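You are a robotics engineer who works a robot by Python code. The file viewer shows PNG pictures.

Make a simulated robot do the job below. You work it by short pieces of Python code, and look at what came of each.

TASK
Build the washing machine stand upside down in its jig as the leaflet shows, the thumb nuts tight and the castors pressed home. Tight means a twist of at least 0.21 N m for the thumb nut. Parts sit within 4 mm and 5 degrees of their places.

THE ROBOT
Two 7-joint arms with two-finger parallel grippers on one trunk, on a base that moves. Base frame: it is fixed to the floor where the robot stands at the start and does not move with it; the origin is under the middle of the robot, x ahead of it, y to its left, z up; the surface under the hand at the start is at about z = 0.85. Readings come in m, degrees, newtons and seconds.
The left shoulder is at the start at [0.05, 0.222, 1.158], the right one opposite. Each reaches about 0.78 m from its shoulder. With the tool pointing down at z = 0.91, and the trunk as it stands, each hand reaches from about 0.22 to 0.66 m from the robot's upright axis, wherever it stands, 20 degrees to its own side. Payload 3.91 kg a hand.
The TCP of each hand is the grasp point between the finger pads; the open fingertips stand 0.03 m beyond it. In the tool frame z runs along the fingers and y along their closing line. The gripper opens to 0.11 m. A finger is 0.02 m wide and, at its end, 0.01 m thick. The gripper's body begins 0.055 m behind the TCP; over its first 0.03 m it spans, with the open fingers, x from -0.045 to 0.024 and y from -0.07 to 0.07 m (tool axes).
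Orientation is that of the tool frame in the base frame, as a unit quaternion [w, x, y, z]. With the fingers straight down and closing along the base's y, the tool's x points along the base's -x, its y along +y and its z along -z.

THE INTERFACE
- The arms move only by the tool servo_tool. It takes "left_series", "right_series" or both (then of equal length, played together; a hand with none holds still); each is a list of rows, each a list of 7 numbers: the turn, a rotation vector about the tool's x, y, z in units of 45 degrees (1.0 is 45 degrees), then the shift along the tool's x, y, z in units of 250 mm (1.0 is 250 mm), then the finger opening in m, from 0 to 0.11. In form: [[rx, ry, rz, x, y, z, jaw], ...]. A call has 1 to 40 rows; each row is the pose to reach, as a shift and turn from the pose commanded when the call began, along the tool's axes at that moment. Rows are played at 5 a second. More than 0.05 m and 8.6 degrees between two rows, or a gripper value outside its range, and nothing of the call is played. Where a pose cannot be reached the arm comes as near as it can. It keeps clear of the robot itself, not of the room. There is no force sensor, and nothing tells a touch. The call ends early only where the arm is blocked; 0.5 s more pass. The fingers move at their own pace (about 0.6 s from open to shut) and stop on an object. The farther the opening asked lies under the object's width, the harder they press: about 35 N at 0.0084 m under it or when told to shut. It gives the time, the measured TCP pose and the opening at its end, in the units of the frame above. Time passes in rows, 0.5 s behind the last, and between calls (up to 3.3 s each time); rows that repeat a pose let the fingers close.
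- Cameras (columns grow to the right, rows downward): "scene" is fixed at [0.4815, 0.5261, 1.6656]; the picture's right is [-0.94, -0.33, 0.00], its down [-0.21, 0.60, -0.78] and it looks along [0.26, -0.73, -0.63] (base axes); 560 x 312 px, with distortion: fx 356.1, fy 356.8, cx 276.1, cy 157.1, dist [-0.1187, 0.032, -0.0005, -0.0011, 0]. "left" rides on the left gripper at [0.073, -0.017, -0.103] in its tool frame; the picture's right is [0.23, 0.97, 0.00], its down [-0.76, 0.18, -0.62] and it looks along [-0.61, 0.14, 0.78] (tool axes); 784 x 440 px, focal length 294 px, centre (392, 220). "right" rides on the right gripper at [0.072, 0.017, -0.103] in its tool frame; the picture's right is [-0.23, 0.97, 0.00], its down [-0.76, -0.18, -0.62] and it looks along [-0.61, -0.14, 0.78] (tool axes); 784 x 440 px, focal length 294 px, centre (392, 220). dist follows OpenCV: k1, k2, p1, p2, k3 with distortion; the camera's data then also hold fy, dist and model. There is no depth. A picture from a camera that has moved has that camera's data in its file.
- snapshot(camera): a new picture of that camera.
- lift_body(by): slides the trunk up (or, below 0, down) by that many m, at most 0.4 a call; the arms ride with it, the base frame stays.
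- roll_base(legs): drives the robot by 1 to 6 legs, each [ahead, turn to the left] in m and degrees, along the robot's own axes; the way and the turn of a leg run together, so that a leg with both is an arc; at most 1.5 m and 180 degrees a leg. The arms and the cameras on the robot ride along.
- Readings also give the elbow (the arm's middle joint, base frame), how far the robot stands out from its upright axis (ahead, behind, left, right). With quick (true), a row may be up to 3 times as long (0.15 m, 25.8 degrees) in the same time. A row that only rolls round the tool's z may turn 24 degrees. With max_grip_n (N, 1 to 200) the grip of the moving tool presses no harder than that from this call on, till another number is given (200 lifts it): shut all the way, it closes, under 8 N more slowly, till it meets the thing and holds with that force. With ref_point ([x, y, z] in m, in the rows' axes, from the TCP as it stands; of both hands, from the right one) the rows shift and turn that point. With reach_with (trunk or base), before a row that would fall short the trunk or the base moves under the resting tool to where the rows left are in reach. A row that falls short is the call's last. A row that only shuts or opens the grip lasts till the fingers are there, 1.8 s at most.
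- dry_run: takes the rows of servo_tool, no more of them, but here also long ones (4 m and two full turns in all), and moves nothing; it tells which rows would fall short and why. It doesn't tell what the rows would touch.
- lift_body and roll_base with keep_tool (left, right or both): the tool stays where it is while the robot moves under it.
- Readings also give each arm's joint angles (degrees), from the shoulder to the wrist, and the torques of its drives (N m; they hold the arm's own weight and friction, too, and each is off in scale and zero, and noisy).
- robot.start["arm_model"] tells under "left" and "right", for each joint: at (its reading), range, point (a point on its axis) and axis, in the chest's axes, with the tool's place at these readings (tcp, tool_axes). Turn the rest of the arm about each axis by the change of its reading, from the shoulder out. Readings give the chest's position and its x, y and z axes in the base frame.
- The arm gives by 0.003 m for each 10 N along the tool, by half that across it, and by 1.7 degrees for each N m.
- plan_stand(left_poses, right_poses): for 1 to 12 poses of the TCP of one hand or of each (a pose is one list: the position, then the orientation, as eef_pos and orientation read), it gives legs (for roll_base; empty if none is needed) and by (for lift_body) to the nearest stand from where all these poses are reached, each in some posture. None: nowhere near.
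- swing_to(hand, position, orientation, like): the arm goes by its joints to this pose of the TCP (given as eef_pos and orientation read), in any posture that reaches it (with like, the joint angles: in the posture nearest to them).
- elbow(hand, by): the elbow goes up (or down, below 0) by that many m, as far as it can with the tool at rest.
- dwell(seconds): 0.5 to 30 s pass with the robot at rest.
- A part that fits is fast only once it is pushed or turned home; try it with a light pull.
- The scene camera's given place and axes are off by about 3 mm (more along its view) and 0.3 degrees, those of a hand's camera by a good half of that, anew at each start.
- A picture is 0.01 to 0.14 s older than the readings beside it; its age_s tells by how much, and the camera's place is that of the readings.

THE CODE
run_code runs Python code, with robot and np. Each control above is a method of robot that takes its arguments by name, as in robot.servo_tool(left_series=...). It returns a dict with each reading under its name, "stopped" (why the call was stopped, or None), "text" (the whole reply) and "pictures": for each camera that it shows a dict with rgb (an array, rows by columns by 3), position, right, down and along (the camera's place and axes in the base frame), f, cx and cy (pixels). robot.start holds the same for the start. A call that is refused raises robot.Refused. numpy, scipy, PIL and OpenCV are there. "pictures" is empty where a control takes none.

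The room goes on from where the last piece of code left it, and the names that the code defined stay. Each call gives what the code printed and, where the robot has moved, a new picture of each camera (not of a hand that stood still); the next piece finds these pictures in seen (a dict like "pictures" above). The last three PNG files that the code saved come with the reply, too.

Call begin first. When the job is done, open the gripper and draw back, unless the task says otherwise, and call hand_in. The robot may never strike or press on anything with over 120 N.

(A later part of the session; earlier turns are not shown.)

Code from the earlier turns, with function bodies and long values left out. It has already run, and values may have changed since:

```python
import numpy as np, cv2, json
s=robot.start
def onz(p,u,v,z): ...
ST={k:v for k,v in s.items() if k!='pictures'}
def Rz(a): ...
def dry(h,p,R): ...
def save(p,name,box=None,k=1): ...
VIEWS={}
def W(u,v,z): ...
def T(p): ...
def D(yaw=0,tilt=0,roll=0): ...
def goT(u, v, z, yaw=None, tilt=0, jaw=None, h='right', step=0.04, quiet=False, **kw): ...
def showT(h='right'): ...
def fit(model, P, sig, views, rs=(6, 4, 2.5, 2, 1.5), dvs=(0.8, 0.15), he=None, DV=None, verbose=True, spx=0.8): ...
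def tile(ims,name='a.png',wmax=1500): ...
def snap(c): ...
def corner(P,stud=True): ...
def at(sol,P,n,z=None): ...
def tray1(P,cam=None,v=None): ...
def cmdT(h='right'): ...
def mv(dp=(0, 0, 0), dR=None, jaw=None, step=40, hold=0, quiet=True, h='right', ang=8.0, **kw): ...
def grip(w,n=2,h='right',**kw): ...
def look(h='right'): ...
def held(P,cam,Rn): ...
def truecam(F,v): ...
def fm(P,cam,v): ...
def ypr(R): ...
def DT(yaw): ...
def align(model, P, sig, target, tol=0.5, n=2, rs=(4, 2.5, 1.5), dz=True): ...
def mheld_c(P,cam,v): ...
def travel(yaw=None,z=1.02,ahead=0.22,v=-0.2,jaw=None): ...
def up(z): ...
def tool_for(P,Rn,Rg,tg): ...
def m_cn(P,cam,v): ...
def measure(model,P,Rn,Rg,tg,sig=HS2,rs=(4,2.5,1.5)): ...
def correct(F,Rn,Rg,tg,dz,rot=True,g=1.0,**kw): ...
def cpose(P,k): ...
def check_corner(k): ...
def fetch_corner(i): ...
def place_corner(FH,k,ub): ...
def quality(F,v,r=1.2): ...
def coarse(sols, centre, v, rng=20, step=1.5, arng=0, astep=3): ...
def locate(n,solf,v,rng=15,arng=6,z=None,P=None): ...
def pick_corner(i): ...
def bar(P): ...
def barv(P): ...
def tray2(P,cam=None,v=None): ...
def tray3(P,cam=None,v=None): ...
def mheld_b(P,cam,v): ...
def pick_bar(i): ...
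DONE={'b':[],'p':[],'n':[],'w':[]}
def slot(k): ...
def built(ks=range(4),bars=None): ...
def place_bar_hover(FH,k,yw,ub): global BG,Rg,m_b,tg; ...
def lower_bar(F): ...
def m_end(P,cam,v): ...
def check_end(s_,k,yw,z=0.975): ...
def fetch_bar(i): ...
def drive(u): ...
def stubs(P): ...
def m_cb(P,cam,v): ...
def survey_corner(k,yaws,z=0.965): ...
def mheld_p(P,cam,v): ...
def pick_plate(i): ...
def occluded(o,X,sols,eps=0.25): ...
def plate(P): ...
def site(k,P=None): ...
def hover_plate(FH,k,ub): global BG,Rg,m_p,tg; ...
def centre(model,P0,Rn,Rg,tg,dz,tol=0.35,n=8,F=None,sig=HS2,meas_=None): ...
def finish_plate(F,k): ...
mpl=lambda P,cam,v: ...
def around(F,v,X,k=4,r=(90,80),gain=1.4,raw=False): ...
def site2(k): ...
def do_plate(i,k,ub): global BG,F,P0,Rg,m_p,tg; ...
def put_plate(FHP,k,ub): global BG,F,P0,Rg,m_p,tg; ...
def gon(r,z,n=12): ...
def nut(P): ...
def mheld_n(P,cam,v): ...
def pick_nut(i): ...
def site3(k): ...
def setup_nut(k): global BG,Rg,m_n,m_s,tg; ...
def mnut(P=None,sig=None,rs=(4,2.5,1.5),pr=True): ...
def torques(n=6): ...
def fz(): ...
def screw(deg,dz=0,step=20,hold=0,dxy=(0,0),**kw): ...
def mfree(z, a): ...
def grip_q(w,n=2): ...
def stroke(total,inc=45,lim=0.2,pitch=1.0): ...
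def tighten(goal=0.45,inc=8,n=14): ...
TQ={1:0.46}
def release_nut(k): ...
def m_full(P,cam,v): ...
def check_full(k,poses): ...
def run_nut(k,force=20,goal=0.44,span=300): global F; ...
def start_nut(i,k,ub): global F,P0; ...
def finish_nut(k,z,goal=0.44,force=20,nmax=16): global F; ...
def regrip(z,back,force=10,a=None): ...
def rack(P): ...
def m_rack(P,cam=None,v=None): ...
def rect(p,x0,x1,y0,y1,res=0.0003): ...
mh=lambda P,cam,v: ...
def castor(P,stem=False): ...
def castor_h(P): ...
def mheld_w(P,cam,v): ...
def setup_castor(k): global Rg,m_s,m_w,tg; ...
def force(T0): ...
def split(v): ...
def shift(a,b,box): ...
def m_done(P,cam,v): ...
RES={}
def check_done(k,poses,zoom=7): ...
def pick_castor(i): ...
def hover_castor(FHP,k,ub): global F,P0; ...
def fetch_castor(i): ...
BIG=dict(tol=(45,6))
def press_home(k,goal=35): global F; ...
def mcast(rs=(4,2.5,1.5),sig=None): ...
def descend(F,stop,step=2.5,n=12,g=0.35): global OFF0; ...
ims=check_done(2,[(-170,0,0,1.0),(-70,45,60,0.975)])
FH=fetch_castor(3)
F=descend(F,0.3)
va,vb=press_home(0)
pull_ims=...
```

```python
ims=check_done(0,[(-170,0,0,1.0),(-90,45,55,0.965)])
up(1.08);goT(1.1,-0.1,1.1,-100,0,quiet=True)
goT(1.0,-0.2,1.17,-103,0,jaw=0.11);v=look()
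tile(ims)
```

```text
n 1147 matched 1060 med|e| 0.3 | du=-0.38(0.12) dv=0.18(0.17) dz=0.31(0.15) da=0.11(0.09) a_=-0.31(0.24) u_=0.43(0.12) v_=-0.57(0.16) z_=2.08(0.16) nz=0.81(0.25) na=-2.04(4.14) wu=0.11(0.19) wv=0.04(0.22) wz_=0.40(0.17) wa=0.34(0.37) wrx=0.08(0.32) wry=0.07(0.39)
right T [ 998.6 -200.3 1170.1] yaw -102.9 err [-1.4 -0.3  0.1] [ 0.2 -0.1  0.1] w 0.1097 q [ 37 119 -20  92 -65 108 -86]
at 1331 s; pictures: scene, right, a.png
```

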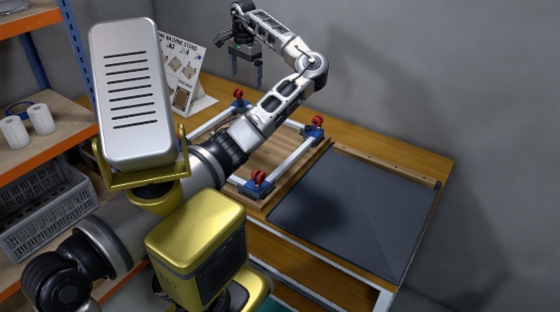

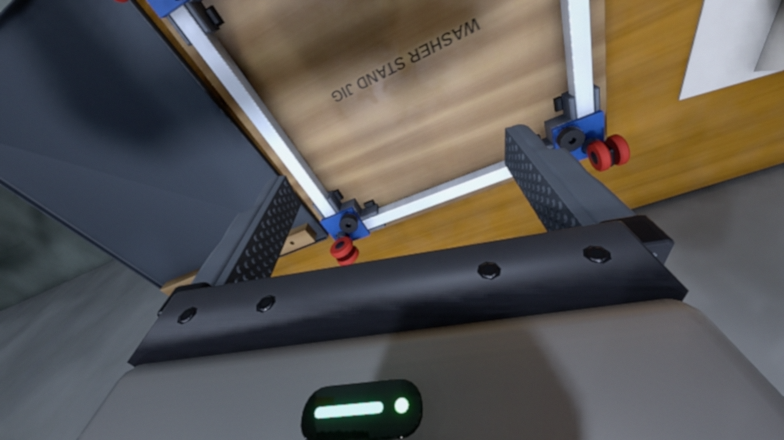

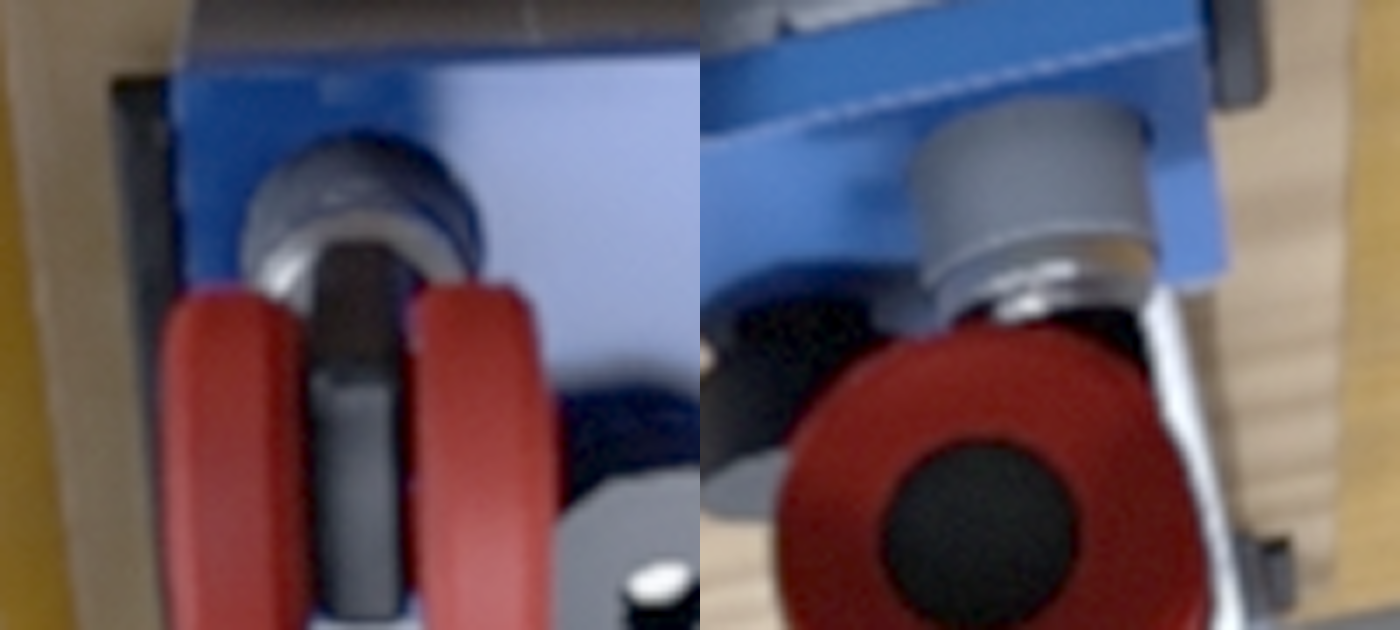

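```python
vs=[v]
goT(1.05,-0.1,1.13,-190,0,quiet=True);vs.append(look())
goT(1.0,-0.2,1.13,-260,0,quiet=True);vs.append(look())
goT(1.0,-0.3,1.1,-140,0,quiet=True);vs.append(look())
def m_all(P,cam,v):
    o=[]
    for k in range(4):
        Q=dict(RES[k]['P'],du=P[f'u{k}'],dv=P[f'v{k}'],dz=P[f'z{k}'],wa=P[f'wa{k}']);o+=m_done(Q,cam,v)
    return o
P={};sg={}
for k in range(4):
    P.update({f'u{k}':0,f'v{k}':0,f'z{k}':0.4,f'wa{k}':0});sg.update({f'u{k}':2,f'v{k}':2,f'z{k}':2,f'wa{k}':3})
FA=fit(m_all,P,sg,vs,rs=(3,2,1.5),dvs=(0.7,0.12))
travel(180,z=1.12,jaw=0.11);drive(0.1)
goT(0.35,0.0,1.12,180,quiet=True)
sc1=snap('scene')
tile([cv2.resize(s['pictures']['scene']['rgb'][0:312,0:470],None,fx=1.55,fy=1.55,interpolation=cv2.INTER_CUBIC),cv2.resize(sc1['rgb'][0:312,0:470],None,fx=1.55,fy=1.55,interpolation=cv2.INTER_CUBIC)],'a.png')
save(sc1,'b.png',(145,80,345,225),6)
```

```text
n 2757 matched 2518 med|e| 0.27 | u0=0.54(0.47) v0=0.77(0.35) z0=-1.12(0.77) wa0=0.00(3.00) u1=0.46(0.35) v1=-0.03(0.28) z1=0.09(0.47) wa1=-0.97(0.54) u2=0.03(0.42) v2=-0.85(0.37) z2=-0.88(0.55) wa2=-0.24(0.53) u3=0.14(0.47) v3=0.02(0.54) z3=-0.30(0.94) wa3=-0.03(0.68)
right T [ 978.7 -199.6 1119.5] yaw 180.0 err [ 1.1  0.4 -0.5] [-0.1  0.1 -0. ] w 0.1097 q [ 40 128 -37 101 -60  92 -13]
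base(T) [ 0.103   0.3565 -1.1   ] out [0.329, 0.293, 0.447, 0.613] t 1344.3
at 1346 s; pictures: scene, right, left, a.png, b.png
```

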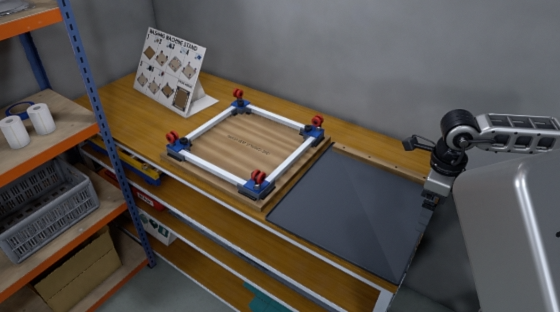

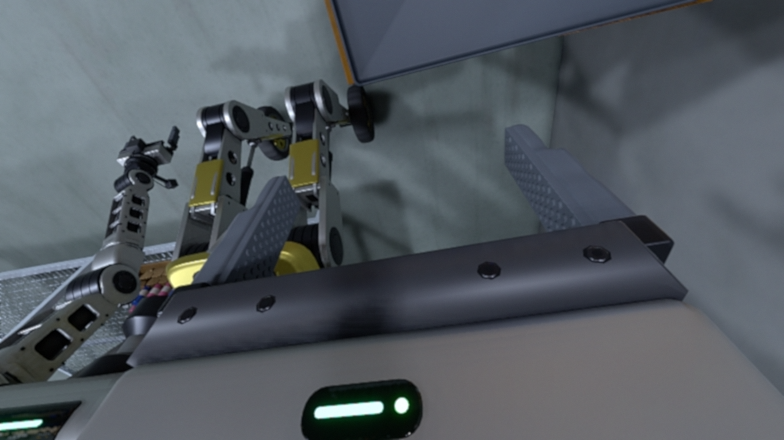

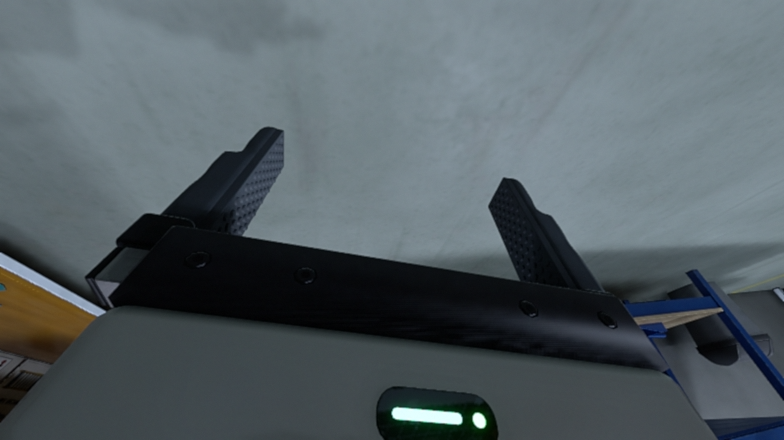

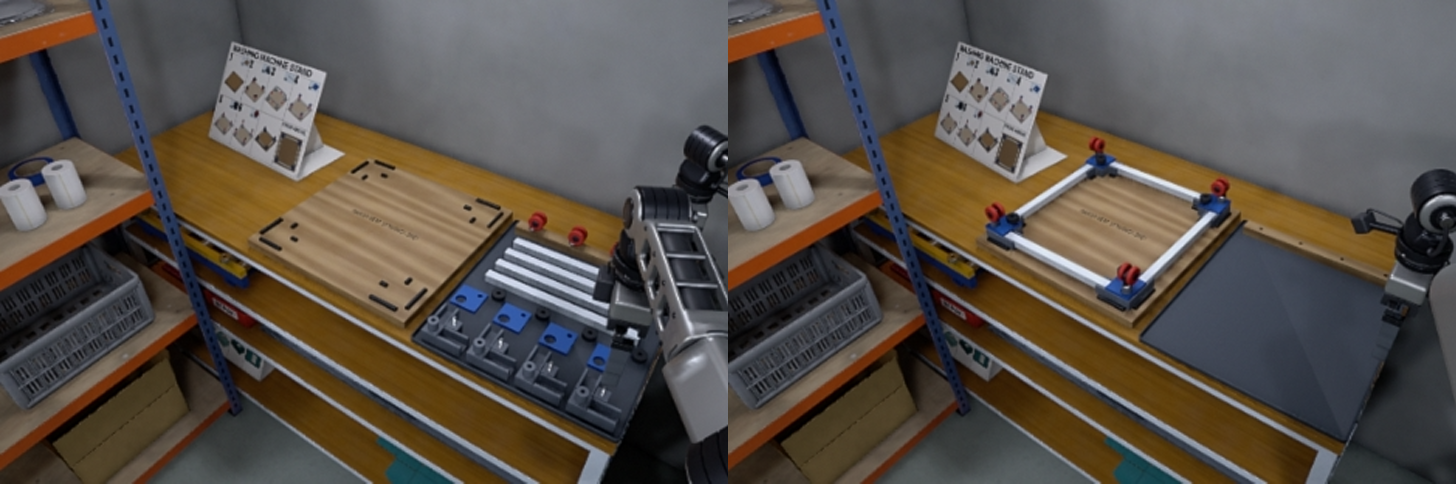

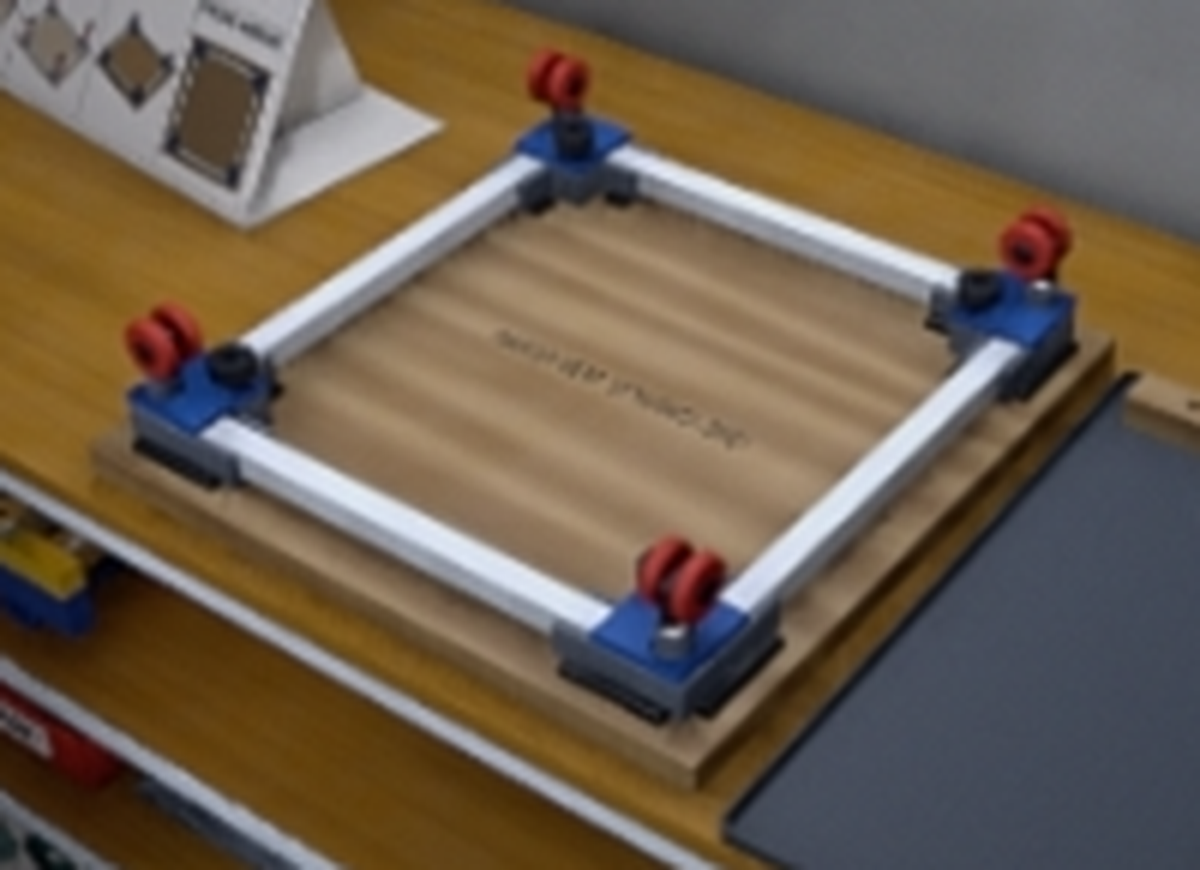

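```python
sc0=s['pictures']['scene']
tile([cv2.resize(p['rgb'][15:130,120:240],None,fx=6,fy=6,interpolation=cv2.INTER_CUBIC) for p in(sc0,sc1)],'a.png')
def track(u,v,r=7):
    A=cv2.cvtColor(sc0['rgb'],cv2.COLOR_RGB2GRAY).astype(np.float32);B=cv2.cvtColor(sc1['rgb'],cv2.COLOR_RGB2GRAY).astype(np.float32)
    A=cv2.resize(A,None,fx=4,fy=4,interpolation=cv2.INTER_CUBIC);B=cv2.resize(B,None,fx=4,fy=4,interpolation=cv2.INTER_CUBIC)
    m=cv2.matchTemplate(B[4*(v-r-10):4*(v+r+10),4*(u-r-10):4*(u+r+10)],A[4*(v-r):4*(v+r),4*(u-r):4*(u+r)],cv2.TM_CCOEFF_NORMED);y,x=np.unravel_index(m.argmax(),m.shape);return x/4-10,y/4-10,m.max()
out=[]
for nm,(u,v_) in dict(left=(135,87),right=(191,116),foot=(221,99)).items():
    du,dv,q=track(u,v_);a,b=T(onz(sc0,u,v_,.85)),T(onz(sc1,u+du,v_+dv,.85));out.append((a,b));print(nm,du,dv,round(q,2),np.round((b-a)*1000,1))
d0=out[1][0]-out[0][0];d1=out[1][1]-out[0][1];print('turn',np.degrees(np.arctan2(d1[1],d1[0])-np.arctan2(d0[1],d0[0])))
print(TQ,ST['right_width'],ST['left_width'])
```

```text
left -1.5 -0.25 0.99 [8.8 2.3 0. ]
right -5.25 1.0 0.98 [13.5 18.   0. ]
foot -3.75 1.5 0.99 [ 5.5 19.7  0. ]
turn -2.1721616442718963
{1: 0.46, 0: 0.51, 2: 0.46, 3: 0.47} 0.1097 0.1101
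at 1346 s; pictures: a.png
```

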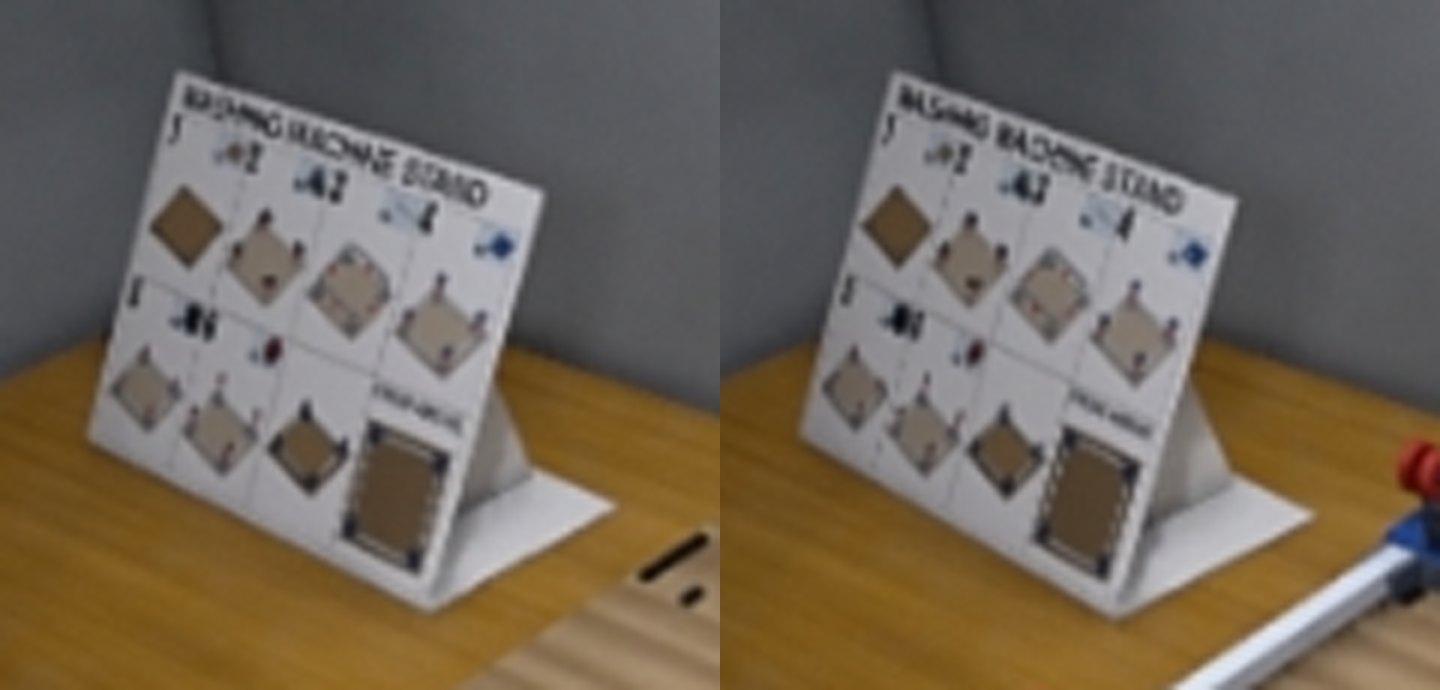

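Request:
hand_in()

```text
Handed in.
```

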